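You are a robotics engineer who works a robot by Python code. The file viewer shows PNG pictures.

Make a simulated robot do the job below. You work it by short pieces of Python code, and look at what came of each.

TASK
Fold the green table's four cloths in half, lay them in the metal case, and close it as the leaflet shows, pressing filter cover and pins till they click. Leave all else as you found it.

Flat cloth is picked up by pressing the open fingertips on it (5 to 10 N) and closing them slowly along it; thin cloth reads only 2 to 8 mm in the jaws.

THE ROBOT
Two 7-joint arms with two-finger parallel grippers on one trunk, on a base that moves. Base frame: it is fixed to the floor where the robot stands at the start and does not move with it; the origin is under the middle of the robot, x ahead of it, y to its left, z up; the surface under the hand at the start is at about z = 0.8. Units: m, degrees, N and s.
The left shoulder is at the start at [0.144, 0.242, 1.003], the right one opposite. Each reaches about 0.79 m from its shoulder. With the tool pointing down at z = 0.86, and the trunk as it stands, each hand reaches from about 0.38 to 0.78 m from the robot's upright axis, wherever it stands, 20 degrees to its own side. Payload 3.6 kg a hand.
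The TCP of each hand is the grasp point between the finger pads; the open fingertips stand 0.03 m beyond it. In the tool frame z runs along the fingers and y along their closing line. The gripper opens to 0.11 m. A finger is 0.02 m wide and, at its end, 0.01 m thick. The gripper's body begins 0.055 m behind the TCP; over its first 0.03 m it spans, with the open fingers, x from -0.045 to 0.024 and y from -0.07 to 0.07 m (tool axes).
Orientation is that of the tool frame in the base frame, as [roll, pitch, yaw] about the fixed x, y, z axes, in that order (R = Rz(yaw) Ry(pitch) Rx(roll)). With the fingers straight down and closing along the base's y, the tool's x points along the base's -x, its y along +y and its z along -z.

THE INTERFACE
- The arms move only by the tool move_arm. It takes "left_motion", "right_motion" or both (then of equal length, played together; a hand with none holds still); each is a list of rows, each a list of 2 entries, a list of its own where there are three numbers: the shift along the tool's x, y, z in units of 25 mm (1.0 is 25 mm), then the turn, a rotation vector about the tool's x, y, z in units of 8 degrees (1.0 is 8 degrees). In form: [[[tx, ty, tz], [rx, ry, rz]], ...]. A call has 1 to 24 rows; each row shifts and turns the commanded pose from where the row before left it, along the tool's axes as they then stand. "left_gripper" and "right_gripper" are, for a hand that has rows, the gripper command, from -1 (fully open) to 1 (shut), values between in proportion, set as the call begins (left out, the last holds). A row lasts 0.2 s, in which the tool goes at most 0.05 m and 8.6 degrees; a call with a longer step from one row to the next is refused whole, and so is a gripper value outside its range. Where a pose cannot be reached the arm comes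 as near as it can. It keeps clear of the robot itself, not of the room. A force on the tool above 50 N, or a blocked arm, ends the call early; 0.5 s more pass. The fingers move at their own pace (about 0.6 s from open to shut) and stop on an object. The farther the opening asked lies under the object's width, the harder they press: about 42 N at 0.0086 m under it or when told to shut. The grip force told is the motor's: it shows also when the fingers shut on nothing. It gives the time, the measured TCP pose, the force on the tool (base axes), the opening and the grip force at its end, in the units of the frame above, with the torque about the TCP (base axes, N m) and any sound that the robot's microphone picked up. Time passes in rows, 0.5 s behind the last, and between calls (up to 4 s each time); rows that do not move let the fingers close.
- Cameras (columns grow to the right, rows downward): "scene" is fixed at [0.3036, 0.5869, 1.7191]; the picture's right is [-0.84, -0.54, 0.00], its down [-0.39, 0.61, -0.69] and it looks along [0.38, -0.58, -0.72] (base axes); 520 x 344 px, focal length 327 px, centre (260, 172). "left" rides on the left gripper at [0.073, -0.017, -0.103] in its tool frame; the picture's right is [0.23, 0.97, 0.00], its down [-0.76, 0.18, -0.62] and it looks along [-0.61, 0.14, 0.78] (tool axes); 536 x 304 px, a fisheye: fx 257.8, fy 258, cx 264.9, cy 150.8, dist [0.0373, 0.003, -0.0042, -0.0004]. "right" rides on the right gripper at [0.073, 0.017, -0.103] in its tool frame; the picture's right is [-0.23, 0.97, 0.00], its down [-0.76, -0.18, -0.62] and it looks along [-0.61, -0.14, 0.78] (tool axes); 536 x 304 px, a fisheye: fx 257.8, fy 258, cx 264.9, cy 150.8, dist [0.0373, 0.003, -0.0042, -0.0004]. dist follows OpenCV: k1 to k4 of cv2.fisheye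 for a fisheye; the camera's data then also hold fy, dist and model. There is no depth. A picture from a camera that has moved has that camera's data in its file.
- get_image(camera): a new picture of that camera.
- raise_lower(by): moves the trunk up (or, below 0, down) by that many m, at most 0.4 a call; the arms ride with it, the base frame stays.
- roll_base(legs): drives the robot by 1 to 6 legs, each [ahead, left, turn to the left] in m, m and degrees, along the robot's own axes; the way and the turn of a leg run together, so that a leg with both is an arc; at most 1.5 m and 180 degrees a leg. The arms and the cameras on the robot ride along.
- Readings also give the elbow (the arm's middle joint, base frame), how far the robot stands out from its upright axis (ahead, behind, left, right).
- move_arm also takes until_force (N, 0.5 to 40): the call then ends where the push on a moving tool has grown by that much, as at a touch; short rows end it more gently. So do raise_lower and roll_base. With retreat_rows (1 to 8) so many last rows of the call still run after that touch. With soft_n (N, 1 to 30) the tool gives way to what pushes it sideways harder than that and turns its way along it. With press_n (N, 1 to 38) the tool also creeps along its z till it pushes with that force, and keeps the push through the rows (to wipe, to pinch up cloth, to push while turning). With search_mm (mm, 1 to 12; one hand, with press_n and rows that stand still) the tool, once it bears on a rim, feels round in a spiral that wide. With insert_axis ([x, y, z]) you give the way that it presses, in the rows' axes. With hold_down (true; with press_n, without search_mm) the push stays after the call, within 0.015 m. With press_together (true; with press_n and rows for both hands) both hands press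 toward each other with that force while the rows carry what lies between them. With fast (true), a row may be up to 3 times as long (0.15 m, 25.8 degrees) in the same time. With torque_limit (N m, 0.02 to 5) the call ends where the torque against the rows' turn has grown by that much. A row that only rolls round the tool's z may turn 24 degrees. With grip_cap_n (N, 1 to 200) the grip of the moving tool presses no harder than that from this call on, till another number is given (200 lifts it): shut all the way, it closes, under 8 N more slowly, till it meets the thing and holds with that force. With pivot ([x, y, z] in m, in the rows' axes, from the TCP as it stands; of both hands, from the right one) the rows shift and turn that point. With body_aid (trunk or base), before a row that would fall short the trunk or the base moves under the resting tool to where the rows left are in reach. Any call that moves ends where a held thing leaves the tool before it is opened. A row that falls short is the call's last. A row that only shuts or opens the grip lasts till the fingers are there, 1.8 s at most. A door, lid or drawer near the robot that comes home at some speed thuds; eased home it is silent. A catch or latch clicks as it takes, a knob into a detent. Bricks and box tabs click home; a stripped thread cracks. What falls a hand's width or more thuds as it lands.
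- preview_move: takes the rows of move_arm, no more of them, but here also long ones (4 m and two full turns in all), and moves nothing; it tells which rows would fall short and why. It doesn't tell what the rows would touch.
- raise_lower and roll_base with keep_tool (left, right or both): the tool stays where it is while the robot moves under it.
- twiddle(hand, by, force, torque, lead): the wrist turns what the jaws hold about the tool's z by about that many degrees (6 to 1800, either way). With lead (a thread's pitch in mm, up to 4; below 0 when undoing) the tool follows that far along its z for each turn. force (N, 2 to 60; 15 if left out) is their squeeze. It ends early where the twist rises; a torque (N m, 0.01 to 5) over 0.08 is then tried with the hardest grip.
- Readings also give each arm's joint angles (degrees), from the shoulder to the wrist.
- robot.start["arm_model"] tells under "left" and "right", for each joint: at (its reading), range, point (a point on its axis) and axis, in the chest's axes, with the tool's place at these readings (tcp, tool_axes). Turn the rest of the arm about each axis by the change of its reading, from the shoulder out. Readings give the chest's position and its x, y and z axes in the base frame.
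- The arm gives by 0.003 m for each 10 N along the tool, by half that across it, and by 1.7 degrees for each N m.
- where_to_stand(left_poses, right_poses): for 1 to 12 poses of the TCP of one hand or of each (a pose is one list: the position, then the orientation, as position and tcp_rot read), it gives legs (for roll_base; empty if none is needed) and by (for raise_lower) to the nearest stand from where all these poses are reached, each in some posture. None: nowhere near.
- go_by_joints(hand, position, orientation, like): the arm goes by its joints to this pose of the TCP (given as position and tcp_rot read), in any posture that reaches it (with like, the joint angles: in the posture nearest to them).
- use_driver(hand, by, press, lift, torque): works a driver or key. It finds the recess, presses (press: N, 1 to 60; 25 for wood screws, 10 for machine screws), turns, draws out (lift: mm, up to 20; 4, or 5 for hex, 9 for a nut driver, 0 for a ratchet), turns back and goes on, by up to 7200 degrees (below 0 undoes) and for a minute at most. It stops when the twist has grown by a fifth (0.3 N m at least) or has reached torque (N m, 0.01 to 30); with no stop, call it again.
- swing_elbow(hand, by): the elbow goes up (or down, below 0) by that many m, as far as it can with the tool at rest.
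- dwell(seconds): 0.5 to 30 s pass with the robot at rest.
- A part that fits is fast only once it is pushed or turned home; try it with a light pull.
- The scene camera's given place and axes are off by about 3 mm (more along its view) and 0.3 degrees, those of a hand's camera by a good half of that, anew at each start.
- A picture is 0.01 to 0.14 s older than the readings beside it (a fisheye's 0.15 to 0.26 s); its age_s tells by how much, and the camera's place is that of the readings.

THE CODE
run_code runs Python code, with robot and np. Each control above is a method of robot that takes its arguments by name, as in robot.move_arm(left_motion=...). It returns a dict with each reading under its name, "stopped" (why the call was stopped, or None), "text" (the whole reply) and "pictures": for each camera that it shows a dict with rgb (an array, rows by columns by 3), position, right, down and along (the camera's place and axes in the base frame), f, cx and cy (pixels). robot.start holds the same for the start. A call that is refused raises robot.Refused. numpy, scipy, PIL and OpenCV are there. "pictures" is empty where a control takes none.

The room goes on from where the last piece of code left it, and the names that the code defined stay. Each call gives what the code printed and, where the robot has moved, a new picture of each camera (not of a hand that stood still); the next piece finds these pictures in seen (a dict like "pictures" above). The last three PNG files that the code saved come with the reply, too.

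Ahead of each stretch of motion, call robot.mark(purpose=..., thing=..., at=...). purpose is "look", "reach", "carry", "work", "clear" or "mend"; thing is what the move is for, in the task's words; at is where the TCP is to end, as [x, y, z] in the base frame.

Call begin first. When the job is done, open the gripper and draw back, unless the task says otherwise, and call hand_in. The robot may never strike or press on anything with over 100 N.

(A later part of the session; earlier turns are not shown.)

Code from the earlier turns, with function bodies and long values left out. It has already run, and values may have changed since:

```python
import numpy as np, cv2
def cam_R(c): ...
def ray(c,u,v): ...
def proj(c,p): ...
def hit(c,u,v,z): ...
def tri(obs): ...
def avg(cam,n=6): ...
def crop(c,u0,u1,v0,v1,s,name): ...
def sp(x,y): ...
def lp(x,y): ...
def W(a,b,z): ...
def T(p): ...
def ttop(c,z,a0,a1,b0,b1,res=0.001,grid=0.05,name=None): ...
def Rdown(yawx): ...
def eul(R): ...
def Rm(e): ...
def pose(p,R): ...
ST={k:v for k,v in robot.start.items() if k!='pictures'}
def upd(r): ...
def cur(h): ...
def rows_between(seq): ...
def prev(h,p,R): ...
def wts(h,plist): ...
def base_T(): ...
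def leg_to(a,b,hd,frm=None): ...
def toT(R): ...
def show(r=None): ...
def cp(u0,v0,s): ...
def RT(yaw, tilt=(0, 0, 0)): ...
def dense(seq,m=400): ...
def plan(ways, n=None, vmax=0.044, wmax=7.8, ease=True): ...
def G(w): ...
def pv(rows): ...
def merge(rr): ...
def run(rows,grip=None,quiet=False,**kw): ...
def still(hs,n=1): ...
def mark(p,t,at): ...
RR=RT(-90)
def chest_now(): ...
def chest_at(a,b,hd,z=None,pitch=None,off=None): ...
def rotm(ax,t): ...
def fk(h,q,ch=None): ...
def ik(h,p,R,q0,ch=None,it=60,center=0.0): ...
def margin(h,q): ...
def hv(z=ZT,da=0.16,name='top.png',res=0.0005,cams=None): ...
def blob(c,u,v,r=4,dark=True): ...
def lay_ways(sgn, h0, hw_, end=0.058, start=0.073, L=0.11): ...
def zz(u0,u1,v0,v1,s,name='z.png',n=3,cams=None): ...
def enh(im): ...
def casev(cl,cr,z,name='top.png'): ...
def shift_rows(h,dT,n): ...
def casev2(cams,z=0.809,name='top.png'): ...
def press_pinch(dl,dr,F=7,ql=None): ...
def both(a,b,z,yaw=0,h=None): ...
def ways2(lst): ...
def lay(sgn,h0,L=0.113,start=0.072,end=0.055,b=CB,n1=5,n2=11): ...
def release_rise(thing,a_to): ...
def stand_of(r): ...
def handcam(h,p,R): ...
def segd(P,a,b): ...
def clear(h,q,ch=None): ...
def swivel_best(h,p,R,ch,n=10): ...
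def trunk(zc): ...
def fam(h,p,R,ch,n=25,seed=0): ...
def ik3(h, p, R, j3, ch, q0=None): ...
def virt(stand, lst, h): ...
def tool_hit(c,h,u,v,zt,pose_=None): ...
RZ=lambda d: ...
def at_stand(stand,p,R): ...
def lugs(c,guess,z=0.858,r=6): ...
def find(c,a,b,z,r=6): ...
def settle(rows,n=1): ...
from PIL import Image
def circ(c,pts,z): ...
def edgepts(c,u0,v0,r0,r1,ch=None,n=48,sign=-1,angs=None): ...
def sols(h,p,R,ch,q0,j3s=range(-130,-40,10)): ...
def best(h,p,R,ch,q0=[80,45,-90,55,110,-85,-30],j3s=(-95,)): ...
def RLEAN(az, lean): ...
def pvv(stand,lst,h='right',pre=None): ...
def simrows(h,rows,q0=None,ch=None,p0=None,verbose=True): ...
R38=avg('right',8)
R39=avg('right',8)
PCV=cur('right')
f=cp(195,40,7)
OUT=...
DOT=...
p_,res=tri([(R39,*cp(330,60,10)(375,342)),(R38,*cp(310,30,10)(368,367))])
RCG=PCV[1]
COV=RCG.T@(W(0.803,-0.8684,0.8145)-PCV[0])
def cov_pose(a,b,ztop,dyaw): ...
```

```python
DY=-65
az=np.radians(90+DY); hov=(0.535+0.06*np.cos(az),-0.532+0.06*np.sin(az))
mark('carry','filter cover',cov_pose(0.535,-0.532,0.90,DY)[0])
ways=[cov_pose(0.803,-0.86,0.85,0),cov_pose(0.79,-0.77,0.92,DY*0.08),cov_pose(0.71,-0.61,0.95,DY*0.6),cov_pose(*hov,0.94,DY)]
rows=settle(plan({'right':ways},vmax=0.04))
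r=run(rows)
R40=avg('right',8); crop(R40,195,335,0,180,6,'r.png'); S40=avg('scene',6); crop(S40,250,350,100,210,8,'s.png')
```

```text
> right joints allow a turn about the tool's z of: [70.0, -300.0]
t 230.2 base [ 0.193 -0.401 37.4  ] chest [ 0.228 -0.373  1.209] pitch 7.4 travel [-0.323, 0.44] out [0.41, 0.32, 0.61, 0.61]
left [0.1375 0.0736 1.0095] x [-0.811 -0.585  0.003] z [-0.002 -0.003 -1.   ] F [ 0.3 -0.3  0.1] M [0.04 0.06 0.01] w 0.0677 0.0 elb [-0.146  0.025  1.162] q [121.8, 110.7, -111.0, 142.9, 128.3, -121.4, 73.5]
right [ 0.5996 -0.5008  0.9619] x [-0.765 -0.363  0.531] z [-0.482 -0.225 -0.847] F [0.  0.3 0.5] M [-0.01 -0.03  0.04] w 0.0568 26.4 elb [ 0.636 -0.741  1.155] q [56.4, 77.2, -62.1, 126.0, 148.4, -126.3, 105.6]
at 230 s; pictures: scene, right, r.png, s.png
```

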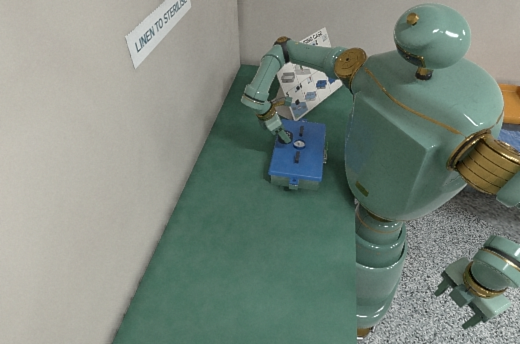

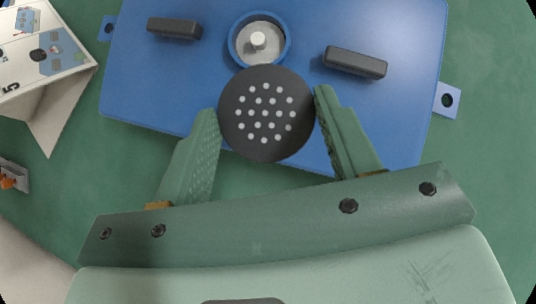

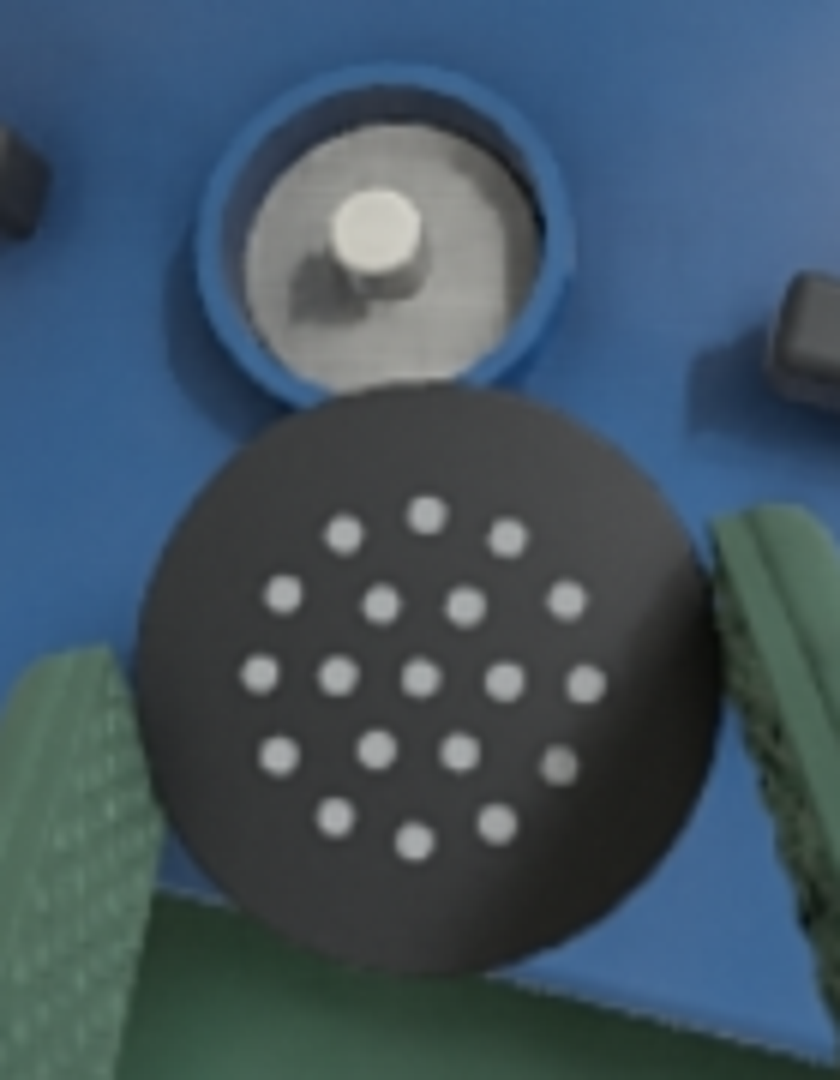

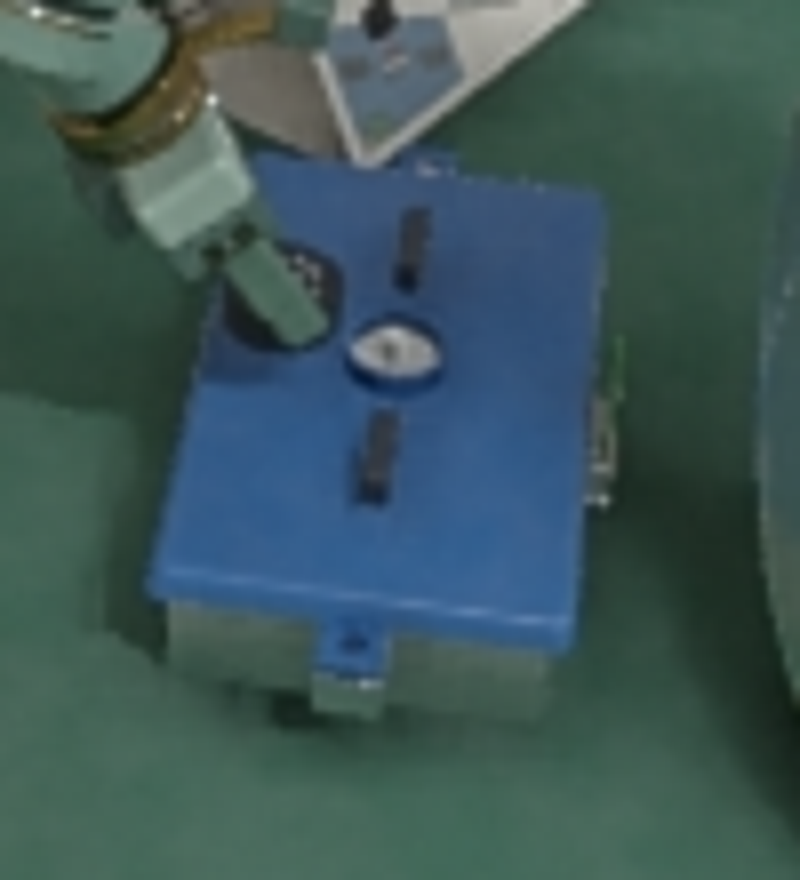

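```python
f=cp(195,0,6)
CO=[f(*p) for p in [(197,260),(208,185),(250,117),(315,75),(385,62),(460,77),(525,120),(563,180),(576,250),(556,325),(510,378),(218,335),(262,388)]]
CI=[f(*p) for p in [(220,255),(232,190),(268,135),(325,97),(385,86),(450,99),(505,137),(538,190),(547,245),(530,310),(490,356),(240,322),(280,368)]]
for z in (0.884,0.886,0.888,0.89,0.892): print(z,circ(R40,CI,z),circ(R40,CO,z))
crop(R40,90,130,8,48,20,'r.png'); crop(R40,428,468,80,120,20,'l.png')
p,R=cur('right'); print('cover top',np.round(T(p+R@COV),4))
```

```text
0.884 (array([ 0.5316, -0.5323]), np.float64(0.0445), np.float64(0.0002)) (array([ 0.5317, -0.5322]), np.float64(0.0519), np.float64(0.00036))
0.886 (array([ 0.5322, -0.5319]), np.float64(0.0441), np.float64(0.0002)) (array([ 0.5322, -0.5317]), np.float64(0.0514), np.float64(0.00035))
0.888 (array([ 0.5327, -0.5314]), np.float64(0.0436), np.float64(0.0002)) (array([ 0.5328, -0.5313]), np.float64(0.0509), np.float64(0.00035))
0.89 (array([ 0.5333, -0.531 ]), np.float64(0.0432), np.float64(0.0002)) (array([ 0.5333, -0.5308]), np.float64(0.0504), np.float64(0.00035))
0.892 (array([ 0.5338, -0.5306]), np.float64(0.0428), np.float64(0.0002)) (array([ 0.5338, -0.5304]), np.float64(0.0499), np.float64(0.00034))
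cover top [ 0.5883 -0.5066  0.9402]
at 230 s; pictures: r.png, l.png
```

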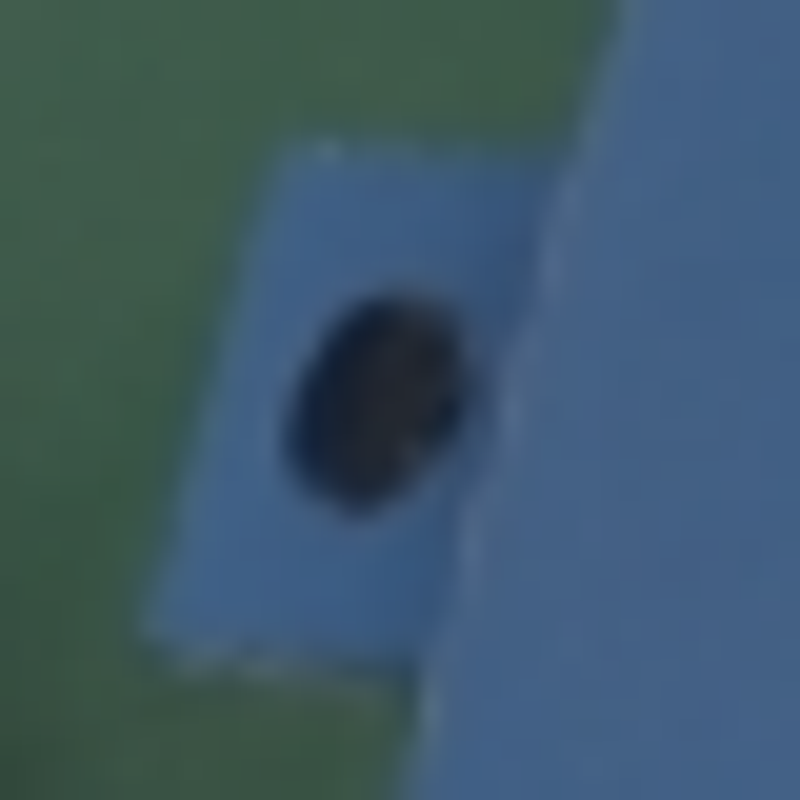

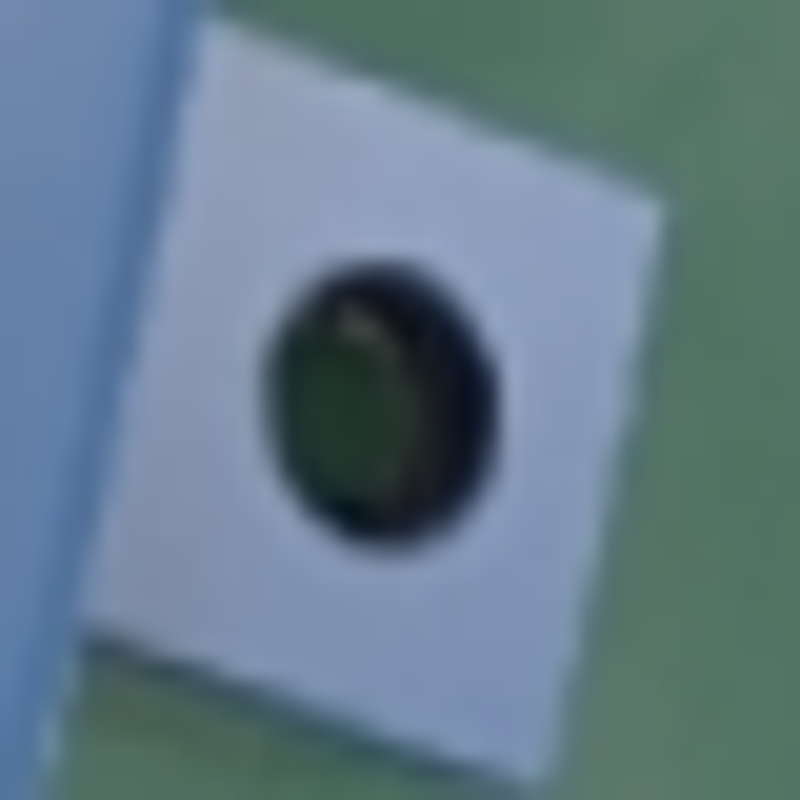

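```python
for z in (0.858,0.86,0.862,0.864,0.866):
    A=T(hit(R40,*cp(90,8,20)(378,403),z)); B=T(hit(R40,*cp(428,80,20)(380,408),z))
    print(z,np.round(A,4),np.round(B,4),round(np.linalg.norm(A-B),4),np.round((A+B)/2,4))
g=cp(428,80,20)
print(circ(R40,[g(*p) for p in [(262,400),(300,290),(380,258),(465,305),(500,410),(465,520),(390,558),(300,510)]],0.863))
```

```text
0.858 [ 0.5329 -0.7111  0.858 ] [ 0.529  -0.3504  0.858 ] 0.3607 [ 0.531  -0.5308  0.858 ]
0.86 [ 0.5334 -0.7092  0.86  ] [ 0.5295 -0.3516  0.86  ] 0.3576 [ 0.5314 -0.5304  0.86  ]
0.862 [ 0.5339 -0.7072  0.862 ] [ 0.53   -0.3528  0.862 ] 0.3544 [ 0.5319 -0.53    0.862 ]
0.864 [ 0.5343 -0.7053  0.864 ] [ 0.5305 -0.354   0.864 ] 0.3513 [ 0.5324 -0.5296  0.864 ]
0.866 [ 0.5348 -0.7033  0.866 ] [ 0.531  -0.3552  0.866 ] 0.3481 [ 0.5329 -0.5293  0.866 ]
(array([ 0.5302, -0.3533]), np.float64(0.014), np.float64(5e-05))
at 230 s; pictures: none, as the robot has not moved
```

```python
rows=settle(plan({'right':[cov_pose(0.55,-0.523,0.933,DY),cov_pose(0.5332,-0.5303,0.9215,DY)]},n=4))
r=run(rows)
R41=avg('right',8); p,R=cur('right'); print('cover top',np.round(T(p+R@COV),4))
uv=[proj(R41,W(*x)) for x in ((0.5344,-0.705,0.8645),(0.5306,-0.354,0.8645))]; print(uv)
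cr=[]
for u,v in uv:
    u0,v0=int(u)-20,int(v)-20; print(u0,v0); cr.append(cv2.resize(R41['rgb'][v0:v0+40,u0:u0+40],None,fx=14,fy=14,interpolation=cv2.INTER_CUBIC))
Image.fromarray(np.hstack(cr)).save('cmp.png')
S41=avg('scene',6); crop(S41,275,325,115,165,16,'s.png')
```

```text
> right joints allow a turn about the tool's z of: [70.0, -310.0]
t 231.3 base [ 0.193 -0.401 37.4  ] chest [ 0.228 -0.373  1.209] pitch 7.4 travel [-0.323, 0.44] out [0.35, 0.32, 0.61, 0.62]
left [0.1374 0.0735 1.0095] x [-0.811 -0.585  0.003] z [-0.002 -0.003 -1.   ] F [ 0.2 -0.5  0.1] M [0.07 0.04 0.01] w 0.0677 0.1 elb [-0.146  0.025  1.162] q [121.8, 110.7, -111.0, 142.9, 128.3, -121.4, 73.5]
right [ 0.5452 -0.5246  0.9429] x [-0.769 -0.354  0.533] z [-0.483 -0.224 -0.846] F [0.2 0.7 0.2] M [-0.07  0.01  0.05] w 0.0568 27.1 elb [ 0.619 -0.764  1.167] q [49.0, 82.9, -63.6, 136.9, 136.8, -113.3, 102.4]
cover top [ 0.534  -0.5304  0.9212]
[array([100.40180732,  78.22284301]), array([464.65488525, 164.41214373])]
80 58
444 144
at 231 s; pictures: scene, right, cmp.png, s.png
```

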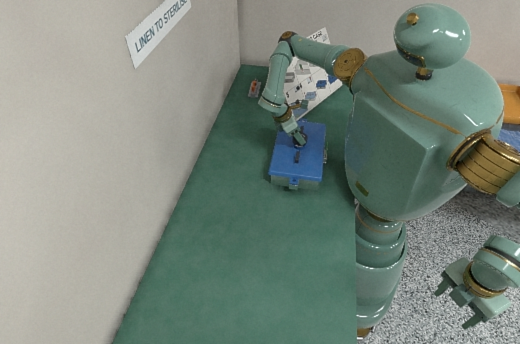

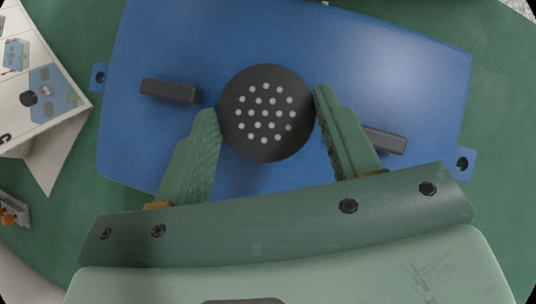

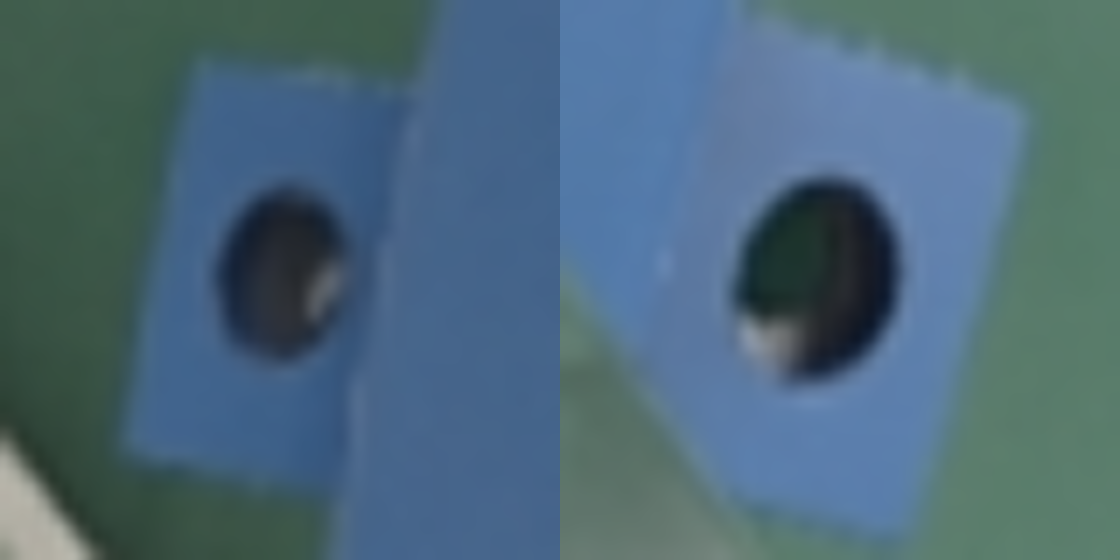

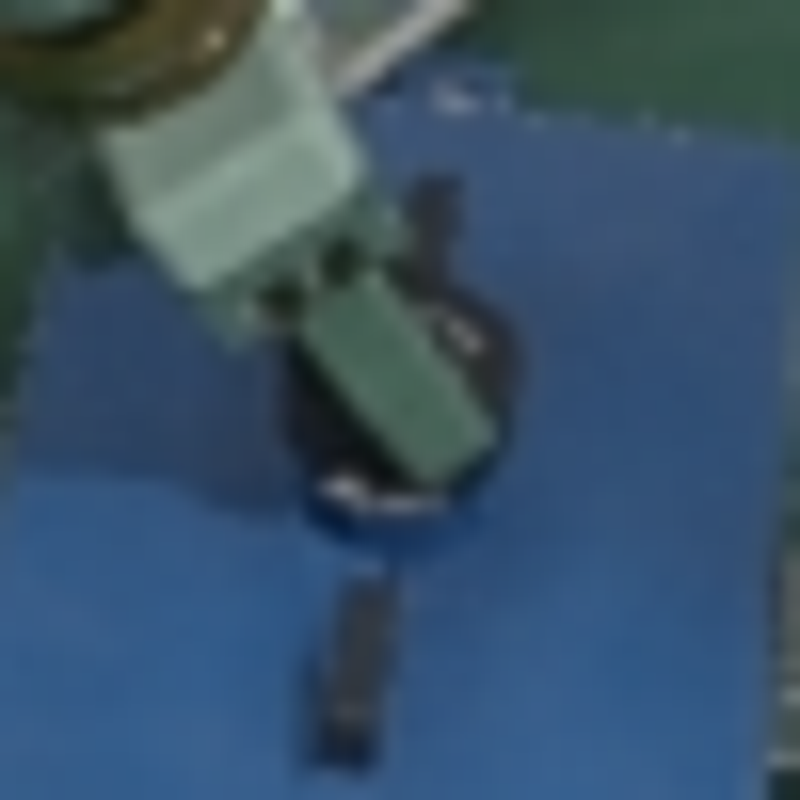

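```python
for z in (0.861,0.863,0.865):
    A=T(hit(R41,*cp(80,58,14)(281,273),z)); B=T(hit(R41,*cp(444,144,14)(817-560,280),z))
    print(z,np.round(A,4),np.round(B,4),round(np.linalg.norm(A-B),4),np.round((A+B)/2,4))
print(np.round(T(R41['position']),4))
crop(R41,125,215,60,120,12,'r.png')
crop(R40,135,225,0,60,12,'l.png')
```

```text
0.861 [ 0.5334 -0.7098  0.861 ] [ 0.5306 -0.3548  0.861 ] 0.355 [ 0.532  -0.5323  0.861 ]
0.863 [ 0.5334 -0.7079  0.863 ] [ 0.5306 -0.3563  0.863 ] 0.3516 [ 0.532  -0.5321  0.863 ]
0.865 [ 0.5334 -0.7059  0.865 ] [ 0.5306 -0.3578  0.865 ] 0.3481 [ 0.532  -0.5319  0.865 ]
[ 0.533  -0.511   1.0679]
at 231 s; pictures: r.png, l.png
```

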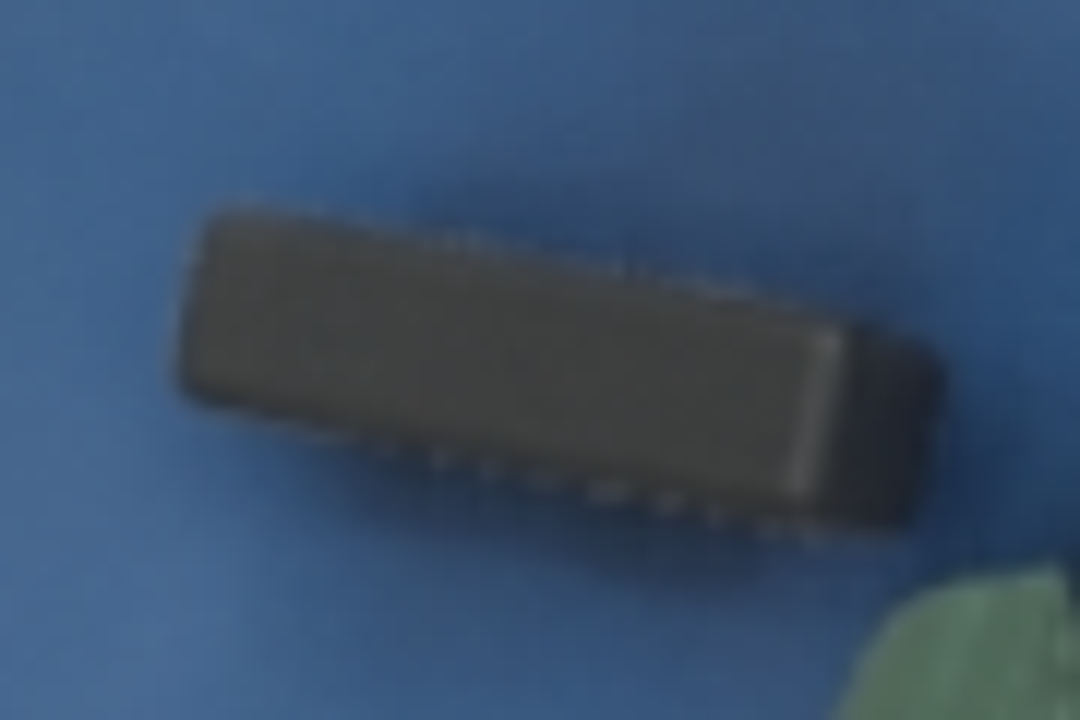

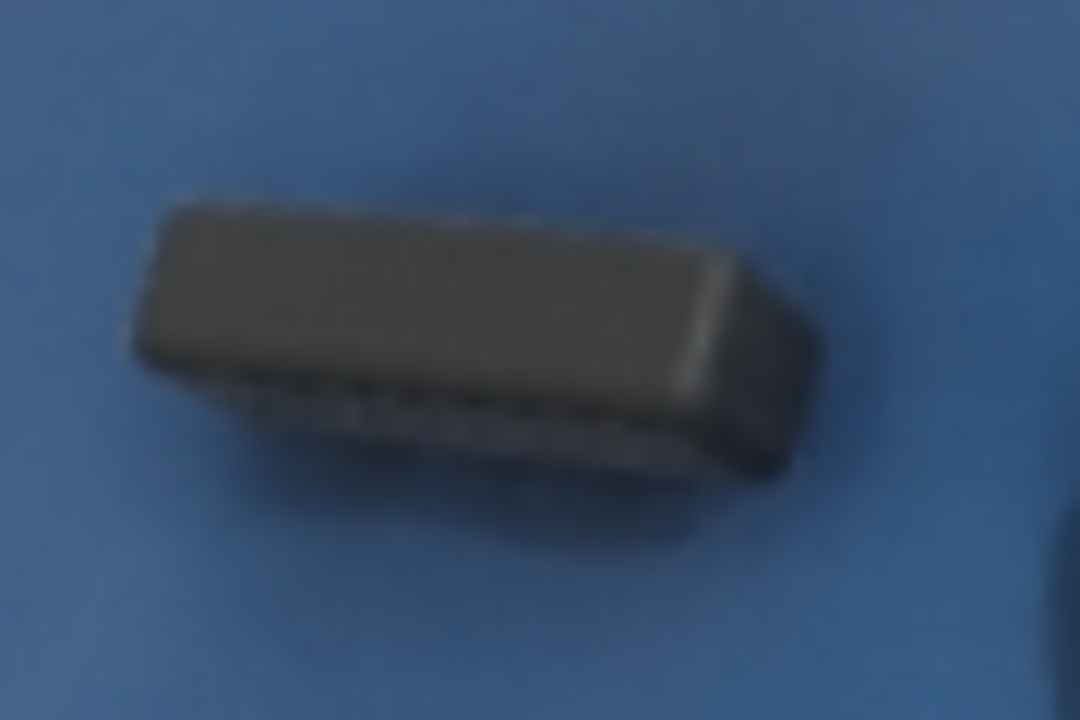

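```python
for z in (0.890,0.893,0.896):
    print(z,'R40',[np.round(T(hit(R40,*cp(135,0,12)(*p),z)),4) for p in ((703,325),(150,280))])
    print(z,'R41',[np.round(T(hit(R41,*cp(125,60,12)(*p),z)),4) for p in ((815,412),(192,305))])
print(ST['right_joint angles'])
```

```text
0.89 R40 [array([ 0.5317, -0.5878,  0.89  ]), array([ 0.5329, -0.6347,  0.89  ])]
0.89 R41 [array([ 0.5322, -0.5886,  0.89  ]), array([ 0.5335, -0.6355,  0.89  ])]
0.893 R40 [array([ 0.5325, -0.5862,  0.893 ]), array([ 0.5337, -0.6324,  0.893 ])]
0.893 R41 [array([ 0.5323, -0.5873,  0.893 ]), array([ 0.5335, -0.6334,  0.893 ])]
0.896 R40 [array([ 0.5334, -0.5847,  0.896 ]), array([ 0.5346, -0.6302,  0.896 ])]
0.896 R41 [array([ 0.5323, -0.586 ,  0.896 ]), array([ 0.5335, -0.6313,  0.896 ])]
[49.0, 82.9, -63.6, 136.9, 136.8, -113.3, 102.4]
at 231 s; pictures: none, as the robot has not moved
```

```python
rows=shift_rows('right',[-0.001,-0.0012,-0.004],1)+shift_rows('right',[0,0,-0.021],7)
r=run({'right':rows},until_force=4)
p,R=cur('right'); print('cover top',np.round(T(p+R@COV),4))
R42=avg('right',6); crop(R42,195,335,40,180,6,'r.png'); S42=avg('scene',6); crop(S42,275,325,115,165,16,'s.png')
```

```text
STOPPED: stopped in row 6 (right hand): the force on the tool changed by as much as was asked; the commanded pose now lies on the row's line, as far along as the tool got
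  > right joints allow a turn about the tool's z of: [70.0, -310.0]
  > stopped in row 6 (right hand): the force on the tool changed by as much as was asked; the commanded pose now lies on the row's line, as far along as the tool got
t 233.0 base [ 0.193 -0.401 37.4  ] chest [ 0.228 -0.373  1.209] pitch 7.4 travel [-0.322, 0.441] out [0.35, 0.32, 0.61, 0.62]
left [0.1374 0.0735 1.0095] x [-0.811 -0.585  0.003] z [-0.002 -0.003 -1.   ] F [-0.  -0.5  0.1] M [0.07 0.01 0.01] w 0.0677 0.2 elb [-0.146  0.025  1.162] q [121.8, 110.8, -111.0, 142.9, 128.3, -121.4, 73.5]
right [ 0.5443 -0.5256  0.9304] x [-0.769 -0.354  0.533] z [-0.483 -0.224 -0.846] F [-0.3  0.6  1.9] M [-0.05 -0.02  0.05] w 0.0568 27.1 elb [ 0.619 -0.763  1.163] q [47.3, 82.3, -64.4, 136.0, 133.8, -111.5, 100.8]
cover top [ 0.533  -0.5315  0.9087]
at 233 s; pictures: scene, right, r.png, s.png
```

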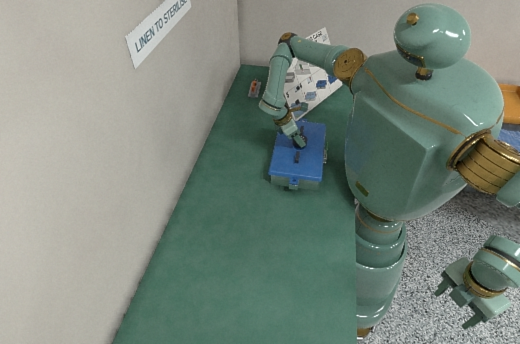

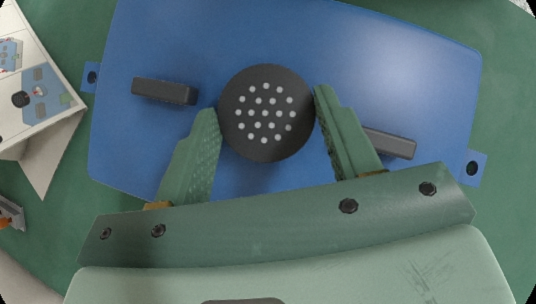

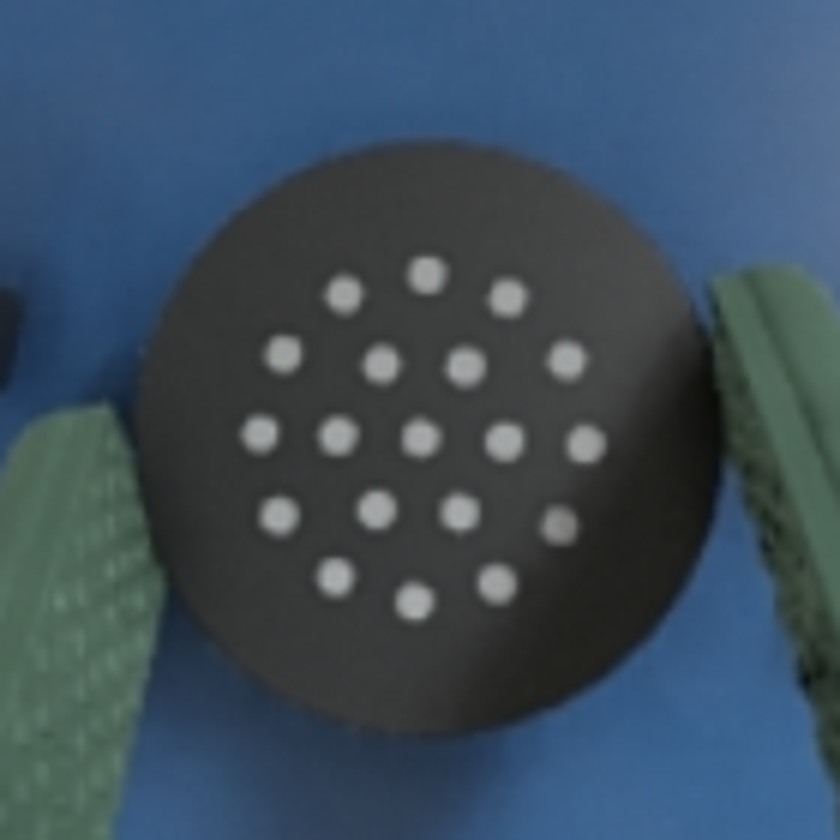

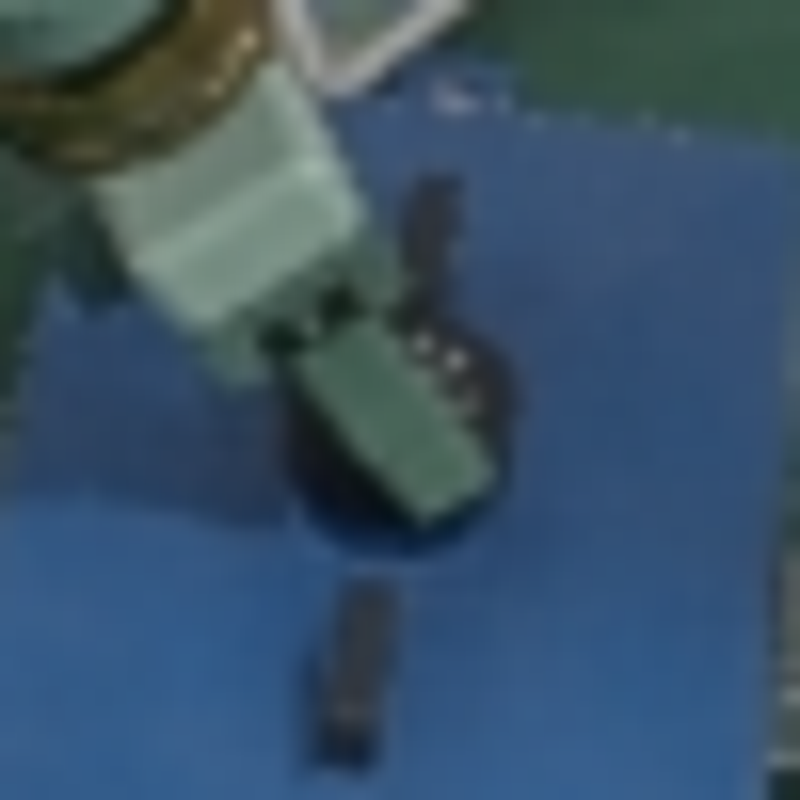

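```python
mark('work','filter cover',cov_pose(0.533,-0.5315,0.899,DY)[0])
ax=[float(v) for v in cur('right')[1].T@np.array([0,0,-1.])]; print(ax)
r=run({'right':[[[0,0,0],[0,0,0]]]*3},grip={'right':1.0},grip_cap_n=42,press_n=30,search_mm=3,insert_axis=ax)
p,R=cur('right'); print('cover top',np.round(T(p+R@COV),4))
R43=avg('right',6); crop(R43,195,335,40,180,6,'r.png'); S43=avg('scene',6); crop(S43,275,325,115,165,16,'s.png')
```

```text
[-0.53287627607073, 0.001476884935871725, 0.8461918773019964]
STOPPED: stopped in row 3 (right hand): it sank and bears again, or is held from two sides; the commanded pose is now the measured one
  > right joints allow a turn about the tool's z of: [70.0, -310.0]
  > the right tool went since the first touch: [0.0009, 0.0017, -0.0126]
  > heard: snap
  > stopped in row 3 (right hand): it sank and bears again, or is held from two sides; the commanded pose is now the measured one
t 239.1 base [ 0.193 -0.401 37.4  ] chest [ 0.228 -0.373  1.209] pitch 7.4 travel [-0.322, 0.441] out [0.36, 0.32, 0.61, 0.61]
left [0.1374 0.0735 1.0096] x [-0.811 -0.585  0.003] z [-0.002 -0.003 -1.   ] F [-0.1 -0.4 -0.3] M [ 0.05 -0.   -0.01] w 0.0677 0.1 elb [-0.146  0.025  1.162] q [121.8, 110.8, -110.9, 142.9, 128.5, -121.4, 73.6]
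right [ 0.5459 -0.5241  0.9176] x [-0.744 -0.348  0.571] z [-0.516 -0.244 -0.821] F [ 0.1 -0.1  1.2] M [-0.09 -0.01  0.09] w 0.0566 40.9 elb [ 0.623 -0.756  1.151] q [46.3, 79.9, -65.5, 132.7, 134.4, -112.7, 99.9]
cover top [ 0.5338 -0.5305  0.8965]
at 239 s; pictures: scene, right, r.png, s.png
```

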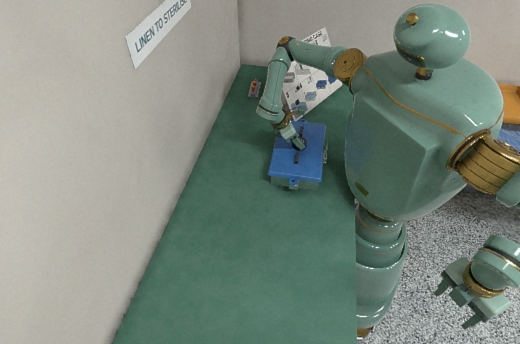

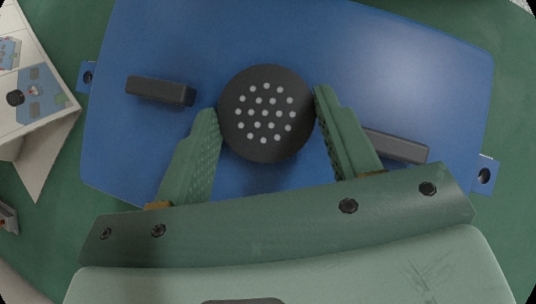

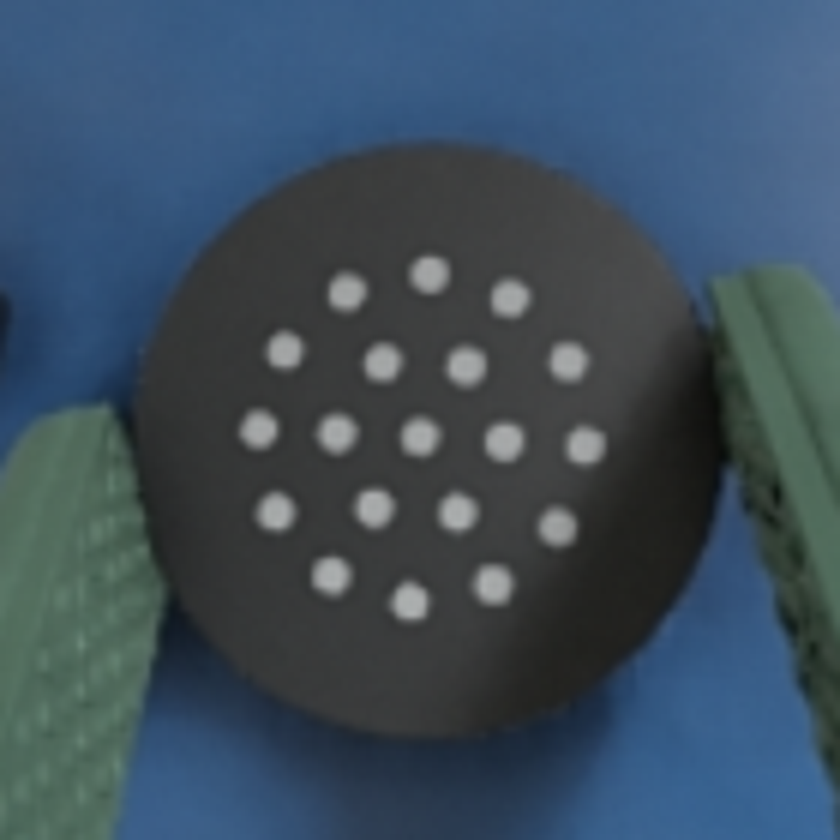

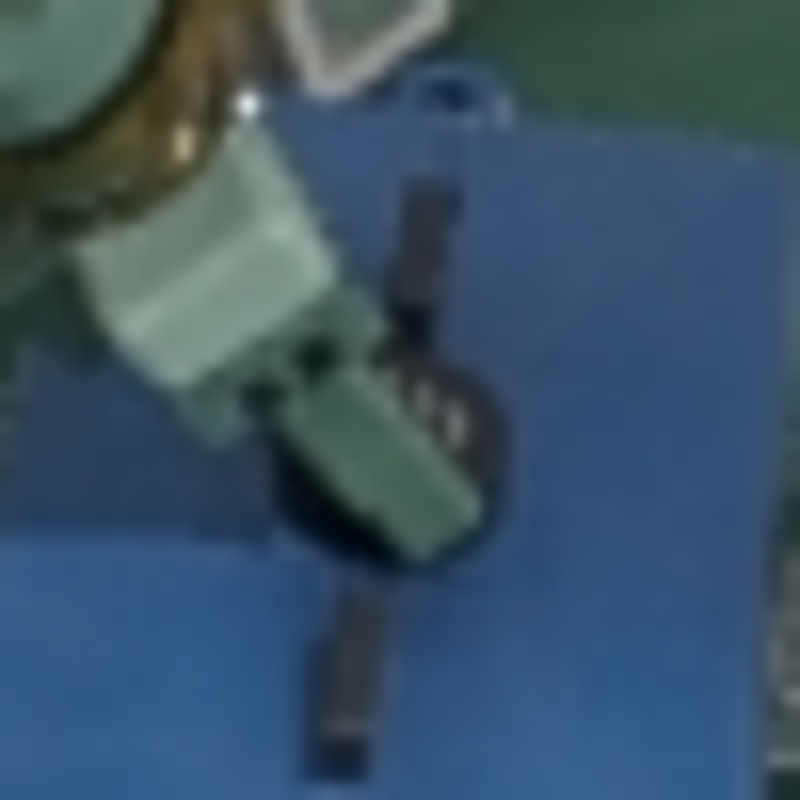

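```python
r=run({'right':shift_rows('right',[0,0,0.0014],1)+[[[0,0,0],[0,0,0]]]*3})
p,R=cur('right'); print('cover top',np.round(T(p+R@COV),4))
```

```text
> right joints allow a turn about the tool's z of: [70.0, -310.0]
t 239.9 base [ 0.193 -0.401 37.4  ] chest [ 0.228 -0.373  1.209] pitch 7.4 travel [-0.322, 0.441] out [0.36, 0.32, 0.61, 0.61]
left [0.1375 0.0735 1.0098] x [-0.811 -0.585  0.003] z [-0.002 -0.003 -1.   ] F [ 0.2 -0.4 -0.1] M [ 0.06  0.03 -0.01] w 0.0677 0.1 elb [-0.146  0.025  1.162] q [121.8, 110.8, -111.0, 142.9, 128.4, -121.4, 73.5]
right [ 0.5459 -0.5241  0.9176] x [-0.745 -0.349  0.569] z [-0.515 -0.243 -0.822] F [-0.7  0.6 -2.6] M [-0.04 -0.06  0.08] w 0.0566 40.6 elb [ 0.623 -0.757  1.151] q [46.3, 79.9, -65.5, 132.8, 134.3, -112.6, 99.9]
cover top [ 0.5339 -0.5305  0.8965]
at 240 s; pictures: scene
```

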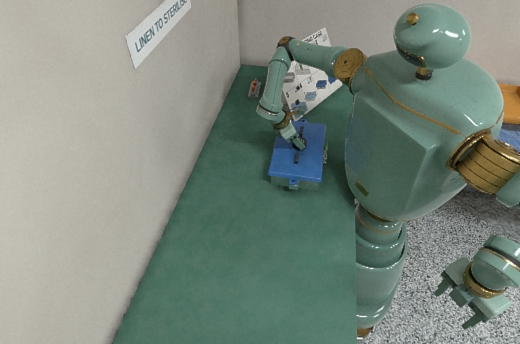

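```python
p,R=cur('right')
ways=[(p+W(0.022,0.010,0.05),R),(W(0.68,-0.54,1.01),RZ(-35)@RT(-90,(-17,0,0))),(W(0.80,-0.60,1.02),RT(-86))]
rows=plan({'right':ways}); print(pv(rows)); q,w=simrows('right',rows['right'])
S1n=(0.195,-0.475,33.4); ch=chest_at(*S1n)
p1,R1,_,_=fk('right',q,ch); print('after ride',np.round(T(p1),3),clear('right',q,ch))
def planfrom(p0,ways,h='right',**kw):
    old=(ST[h+'_position'],ST[h+'_tcp_rot'])
    ST[h+'_position']=list(p0[0]); ST[h+'_tcp_rot']=list(eul(p0[1]))
    try: return plan({h:ways},**kw)[h]
    finally: ST[h+'_position'],ST[h+'_tcp_rot']=old
for pin in ((0.805,-0.958),(0.8085,-1.0015)):
    rr=planfrom((p1,R1),[(W(0.808,-0.82,1.0),RR),(W(pin[0],pin[1]+0.03,0.95),RR),(W(*pin,0.90),RR),(W(*pin,0.86),RR)])
    print(pin); simrows('right',rr,q0=q,ch=ch,p0=(p1,R1))
```

```text
(13, 'every row is in reach')
   [ 0.553 -0.519  0.939] [  50   80  -64  133  140 -117  103] 0.0 [ 0.63 -0.75  1.16] 0.101 upper
   [ 0.568 -0.514  0.968] [  55   80  -63  132  149 -124  107] 0.0 [ 0.63 -0.75  1.16] 0.106 upper
   [ 0.589 -0.516  0.983] [  58   80  -62  131  152 -130  105] 0.0 [ 0.63 -0.75  1.17] 0.109 upper
   [ 0.613 -0.52   0.994] [  61   81  -60  130  153 -135  100] 0.0 [ 0.63 -0.75  1.17] 0.112 upper
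   [ 0.64  -0.526  1.002] [  61   82  -58  128  152 -137   92] 0.0 [ 0.63 -0.76  1.18] 0.115 upper
   [ 0.665 -0.535  1.008] [  61   84  -55  126  148 -137   81] 0.0 [ 0.62 -0.76  1.19] 0.118 upper
   [ 0.689 -0.543  1.011] [  59   86  -53  125  142 -134   68] 0.0 [ 0.62 -0.77  1.19] 0.122 upper
   [ 0.711 -0.553  1.014] [  58   88  -52  122  137 -129   53] 0.0 [ 0.61 -0.78  1.2 ] 0.128 upper
   [ 0.732 -0.562  1.016] [  58   90  -51  119  133 -123   37] 0.0 [ 0.6  -0.78  1.21] 0.135 upper
   [ 0.753 -0.573  1.018] [  58   92  -52  115  130 -118   22] 0.0 [ 0.6  -0.79  1.21] 0.141 upper
   [ 0.774 -0.584  1.019] [  58   94  -52  111  127 -112    7] 0.0 [ 0.59 -0.79  1.22] 0.146 upper
   [ 0.791 -0.594  1.02 ] [  59   94  -53  107  126 -108   -5] 0.0 [ 0.59 -0.8   1.22] 0.149 fore
   [ 0.8  -0.6   1.02] [  59   95  -54  105  126 -106  -12] 0.0 [ 0.59 -0.8   1.22] 0.148 fore
after ride [ 0.786 -0.718  1.02 ] (np.float64(0.069), 'cam')
(0.805, -0.958)
   [ 0.791 -0.734  1.018] [  59   96  -55  103  126 -104  -16] 0.0 [ 0.56 -0.9   1.23] 0.066 cam
   [ 0.799 -0.765  1.013] [  59   98  -57   99  126 -101  -24] 0.0 [ 0.55 -0.91  1.23] 0.059 body
   [ 0.806 -0.801  1.005] [ 59 100 -60  93 125 -97 -32] 0.0 [ 0.54 -0.91  1.24] 0.036 body
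   [ 0.809 -0.837  0.995] [ 58 102 -64  89 126 -93 -41] 0.0 [ 0.53 -0.91  1.24] 0.033 body
   [ 0.808 -0.874  0.982] [ 58 103 -68  83 126 -89 -50] 0.0 [ 0.53 -0.92  1.24] 0.032 body
   [ 0.806 -0.909  0.964] [ 58 103 -73  78 128 -85 -58] 0.0 [ 0.53 -0.92  1.24] 0.033 body
   [ 0.805 -0.936  0.942] [ 58 101 -77  72 129 -80 -66] 0.0 [ 0.53 -0.91  1.23] 0.045 body
   [ 0.805 -0.957  0.908] [ 57  98 -83  64 131 -75 -74] 0.0 [ 0.55 -0.91  1.22] 0.049 fore
   [ 0.805 -0.958  0.878] [ 56  95 -87  61 133 -69 -78] 0.0 [ 0.56 -0.9   1.21] 0.029 fore
   [ 0.805 -0.958  0.86 ] [ 55  93 -89  59 134 -67 -80] 0.0 [ 0.56 -0.9   1.2 ] 0.019 fore
(0.8085, -1.0015)
   [ 0.791 -0.734  1.018] [  59   96  -55  103  126 -104  -16] 0.0 [ 0.56 -0.9   1.23] 0.065 cam
   [ 0.799 -0.765  1.012] [  59   98  -57   99  125 -101  -24] 0.0 [ 0.55 -0.91  1.23] 0.059 body
   [ 0.806 -0.802  1.004] [ 58 100 -60  94 125 -97 -32] 0.0 [ 0.54 -0.91  1.24] 0.035 body
   [ 0.809 -0.838  0.996] [ 58 102 -64  88 126 -94 -41] 0.0 [ 0.53 -0.91  1.24] 0.034 body
   [ 0.81  -0.878  0.987] [ 58 103 -67  82 127 -91 -50] 0.0 [ 0.53 -0.91  1.24] 0.035 body
   [ 0.81  -0.917  0.976] [ 59 103 -71  75 129 -88 -59] 0.0 [ 0.53 -0.92  1.24] 0.04 body
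   [ 0.809 -0.952  0.962] [ 59 102 -75  68 131 -85 -67] 0.0 [ 0.53 -0.91  1.23] 0.056 body
   [ 0.809 -0.979  0.943] [ 59  99 -79  60 133 -83 -75] 0.0 [ 0.54 -0.91  1.22] 0.07 body
   [ 0.809 -1.     0.909] [ 57  94 -85  50 138 -78 -84] 0.0 [ 0.56 -0.9   1.21] 0.05 fore
   [ 0.809 -1.002  0.878] [ 55  90 -89  46 142 -73 -89] 0.0 [ 0.57 -0.89  1.19] 0.029 fore
   [ 0.809 -1.002  0.86 ] [ 53  88 -91  43 145 -71 -92] 0.0 [ 0.58 -0.89  1.18] 0.017 fore
at 240 s; pictures: scene
```

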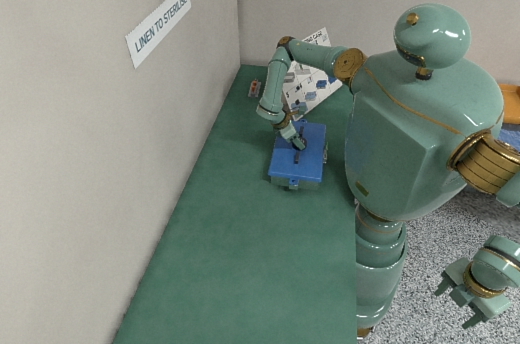

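```python
mark('clear','filter cover',W(0.68,-0.54,1.01))
r=run({'right':[[[0,0,0],[0,0,0]]]},grip={'right':G(0.070)},quiet=True)
ways=[(p+W(0.022,0.010,0.05),R),(W(0.68,-0.54,1.01),RZ(-35)@RT(-90,(-17,0,0))),(W(0.80,-0.605,1.02),RT(-87))]
rows=plan({'right':ways})
r=run({'right':rows['right'][:3]},quiet=True)
R44=avg('right',4)
mark('reach','pin',W(0.805,-0.958,0.86))
r=run({'right':rows['right'][3:]},grip={'right':G(0.038)})
S44=avg('scene',8); crop(S44,250,350,100,210,8,'s.png'); crop(R44,0,536,0,304,2,'r.png')
```

```text
> right joints allow a turn about the tool's z of: [180.0, -160.0]
t 244.0 base [ 0.193 -0.401 37.4  ] chest [ 0.228 -0.373  1.209] pitch 7.4 travel [-0.322, 0.441] out [0.42, 0.32, 0.61, 0.62]
left [0.1375 0.0734 1.0096] x [-0.811 -0.585  0.003] z [-0.002 -0.003 -1.   ] F [ 0.1 -0.5  0. ] M [0.06 0.03 0.  ] w 0.0677 0.1 elb [-0.146  0.025  1.162] q [121.8, 110.8, -111.0, 142.9, 128.3, -121.4, 73.5]
right [ 0.8006 -0.6054  1.0198] x [ 0.051 -0.999 -0.002] z [-0.002  0.002 -1.   ] F [-0.   0.2  0.2] M [-0.04 -0.01  0.  ] w 0.0376 0.0 elb [ 0.585 -0.799  1.224] q [59.7, 95.7, -54.8, 104.7, 126.1, -105.3, -12.1]
at 244 s; pictures: scene, right, s.png, r.png
```

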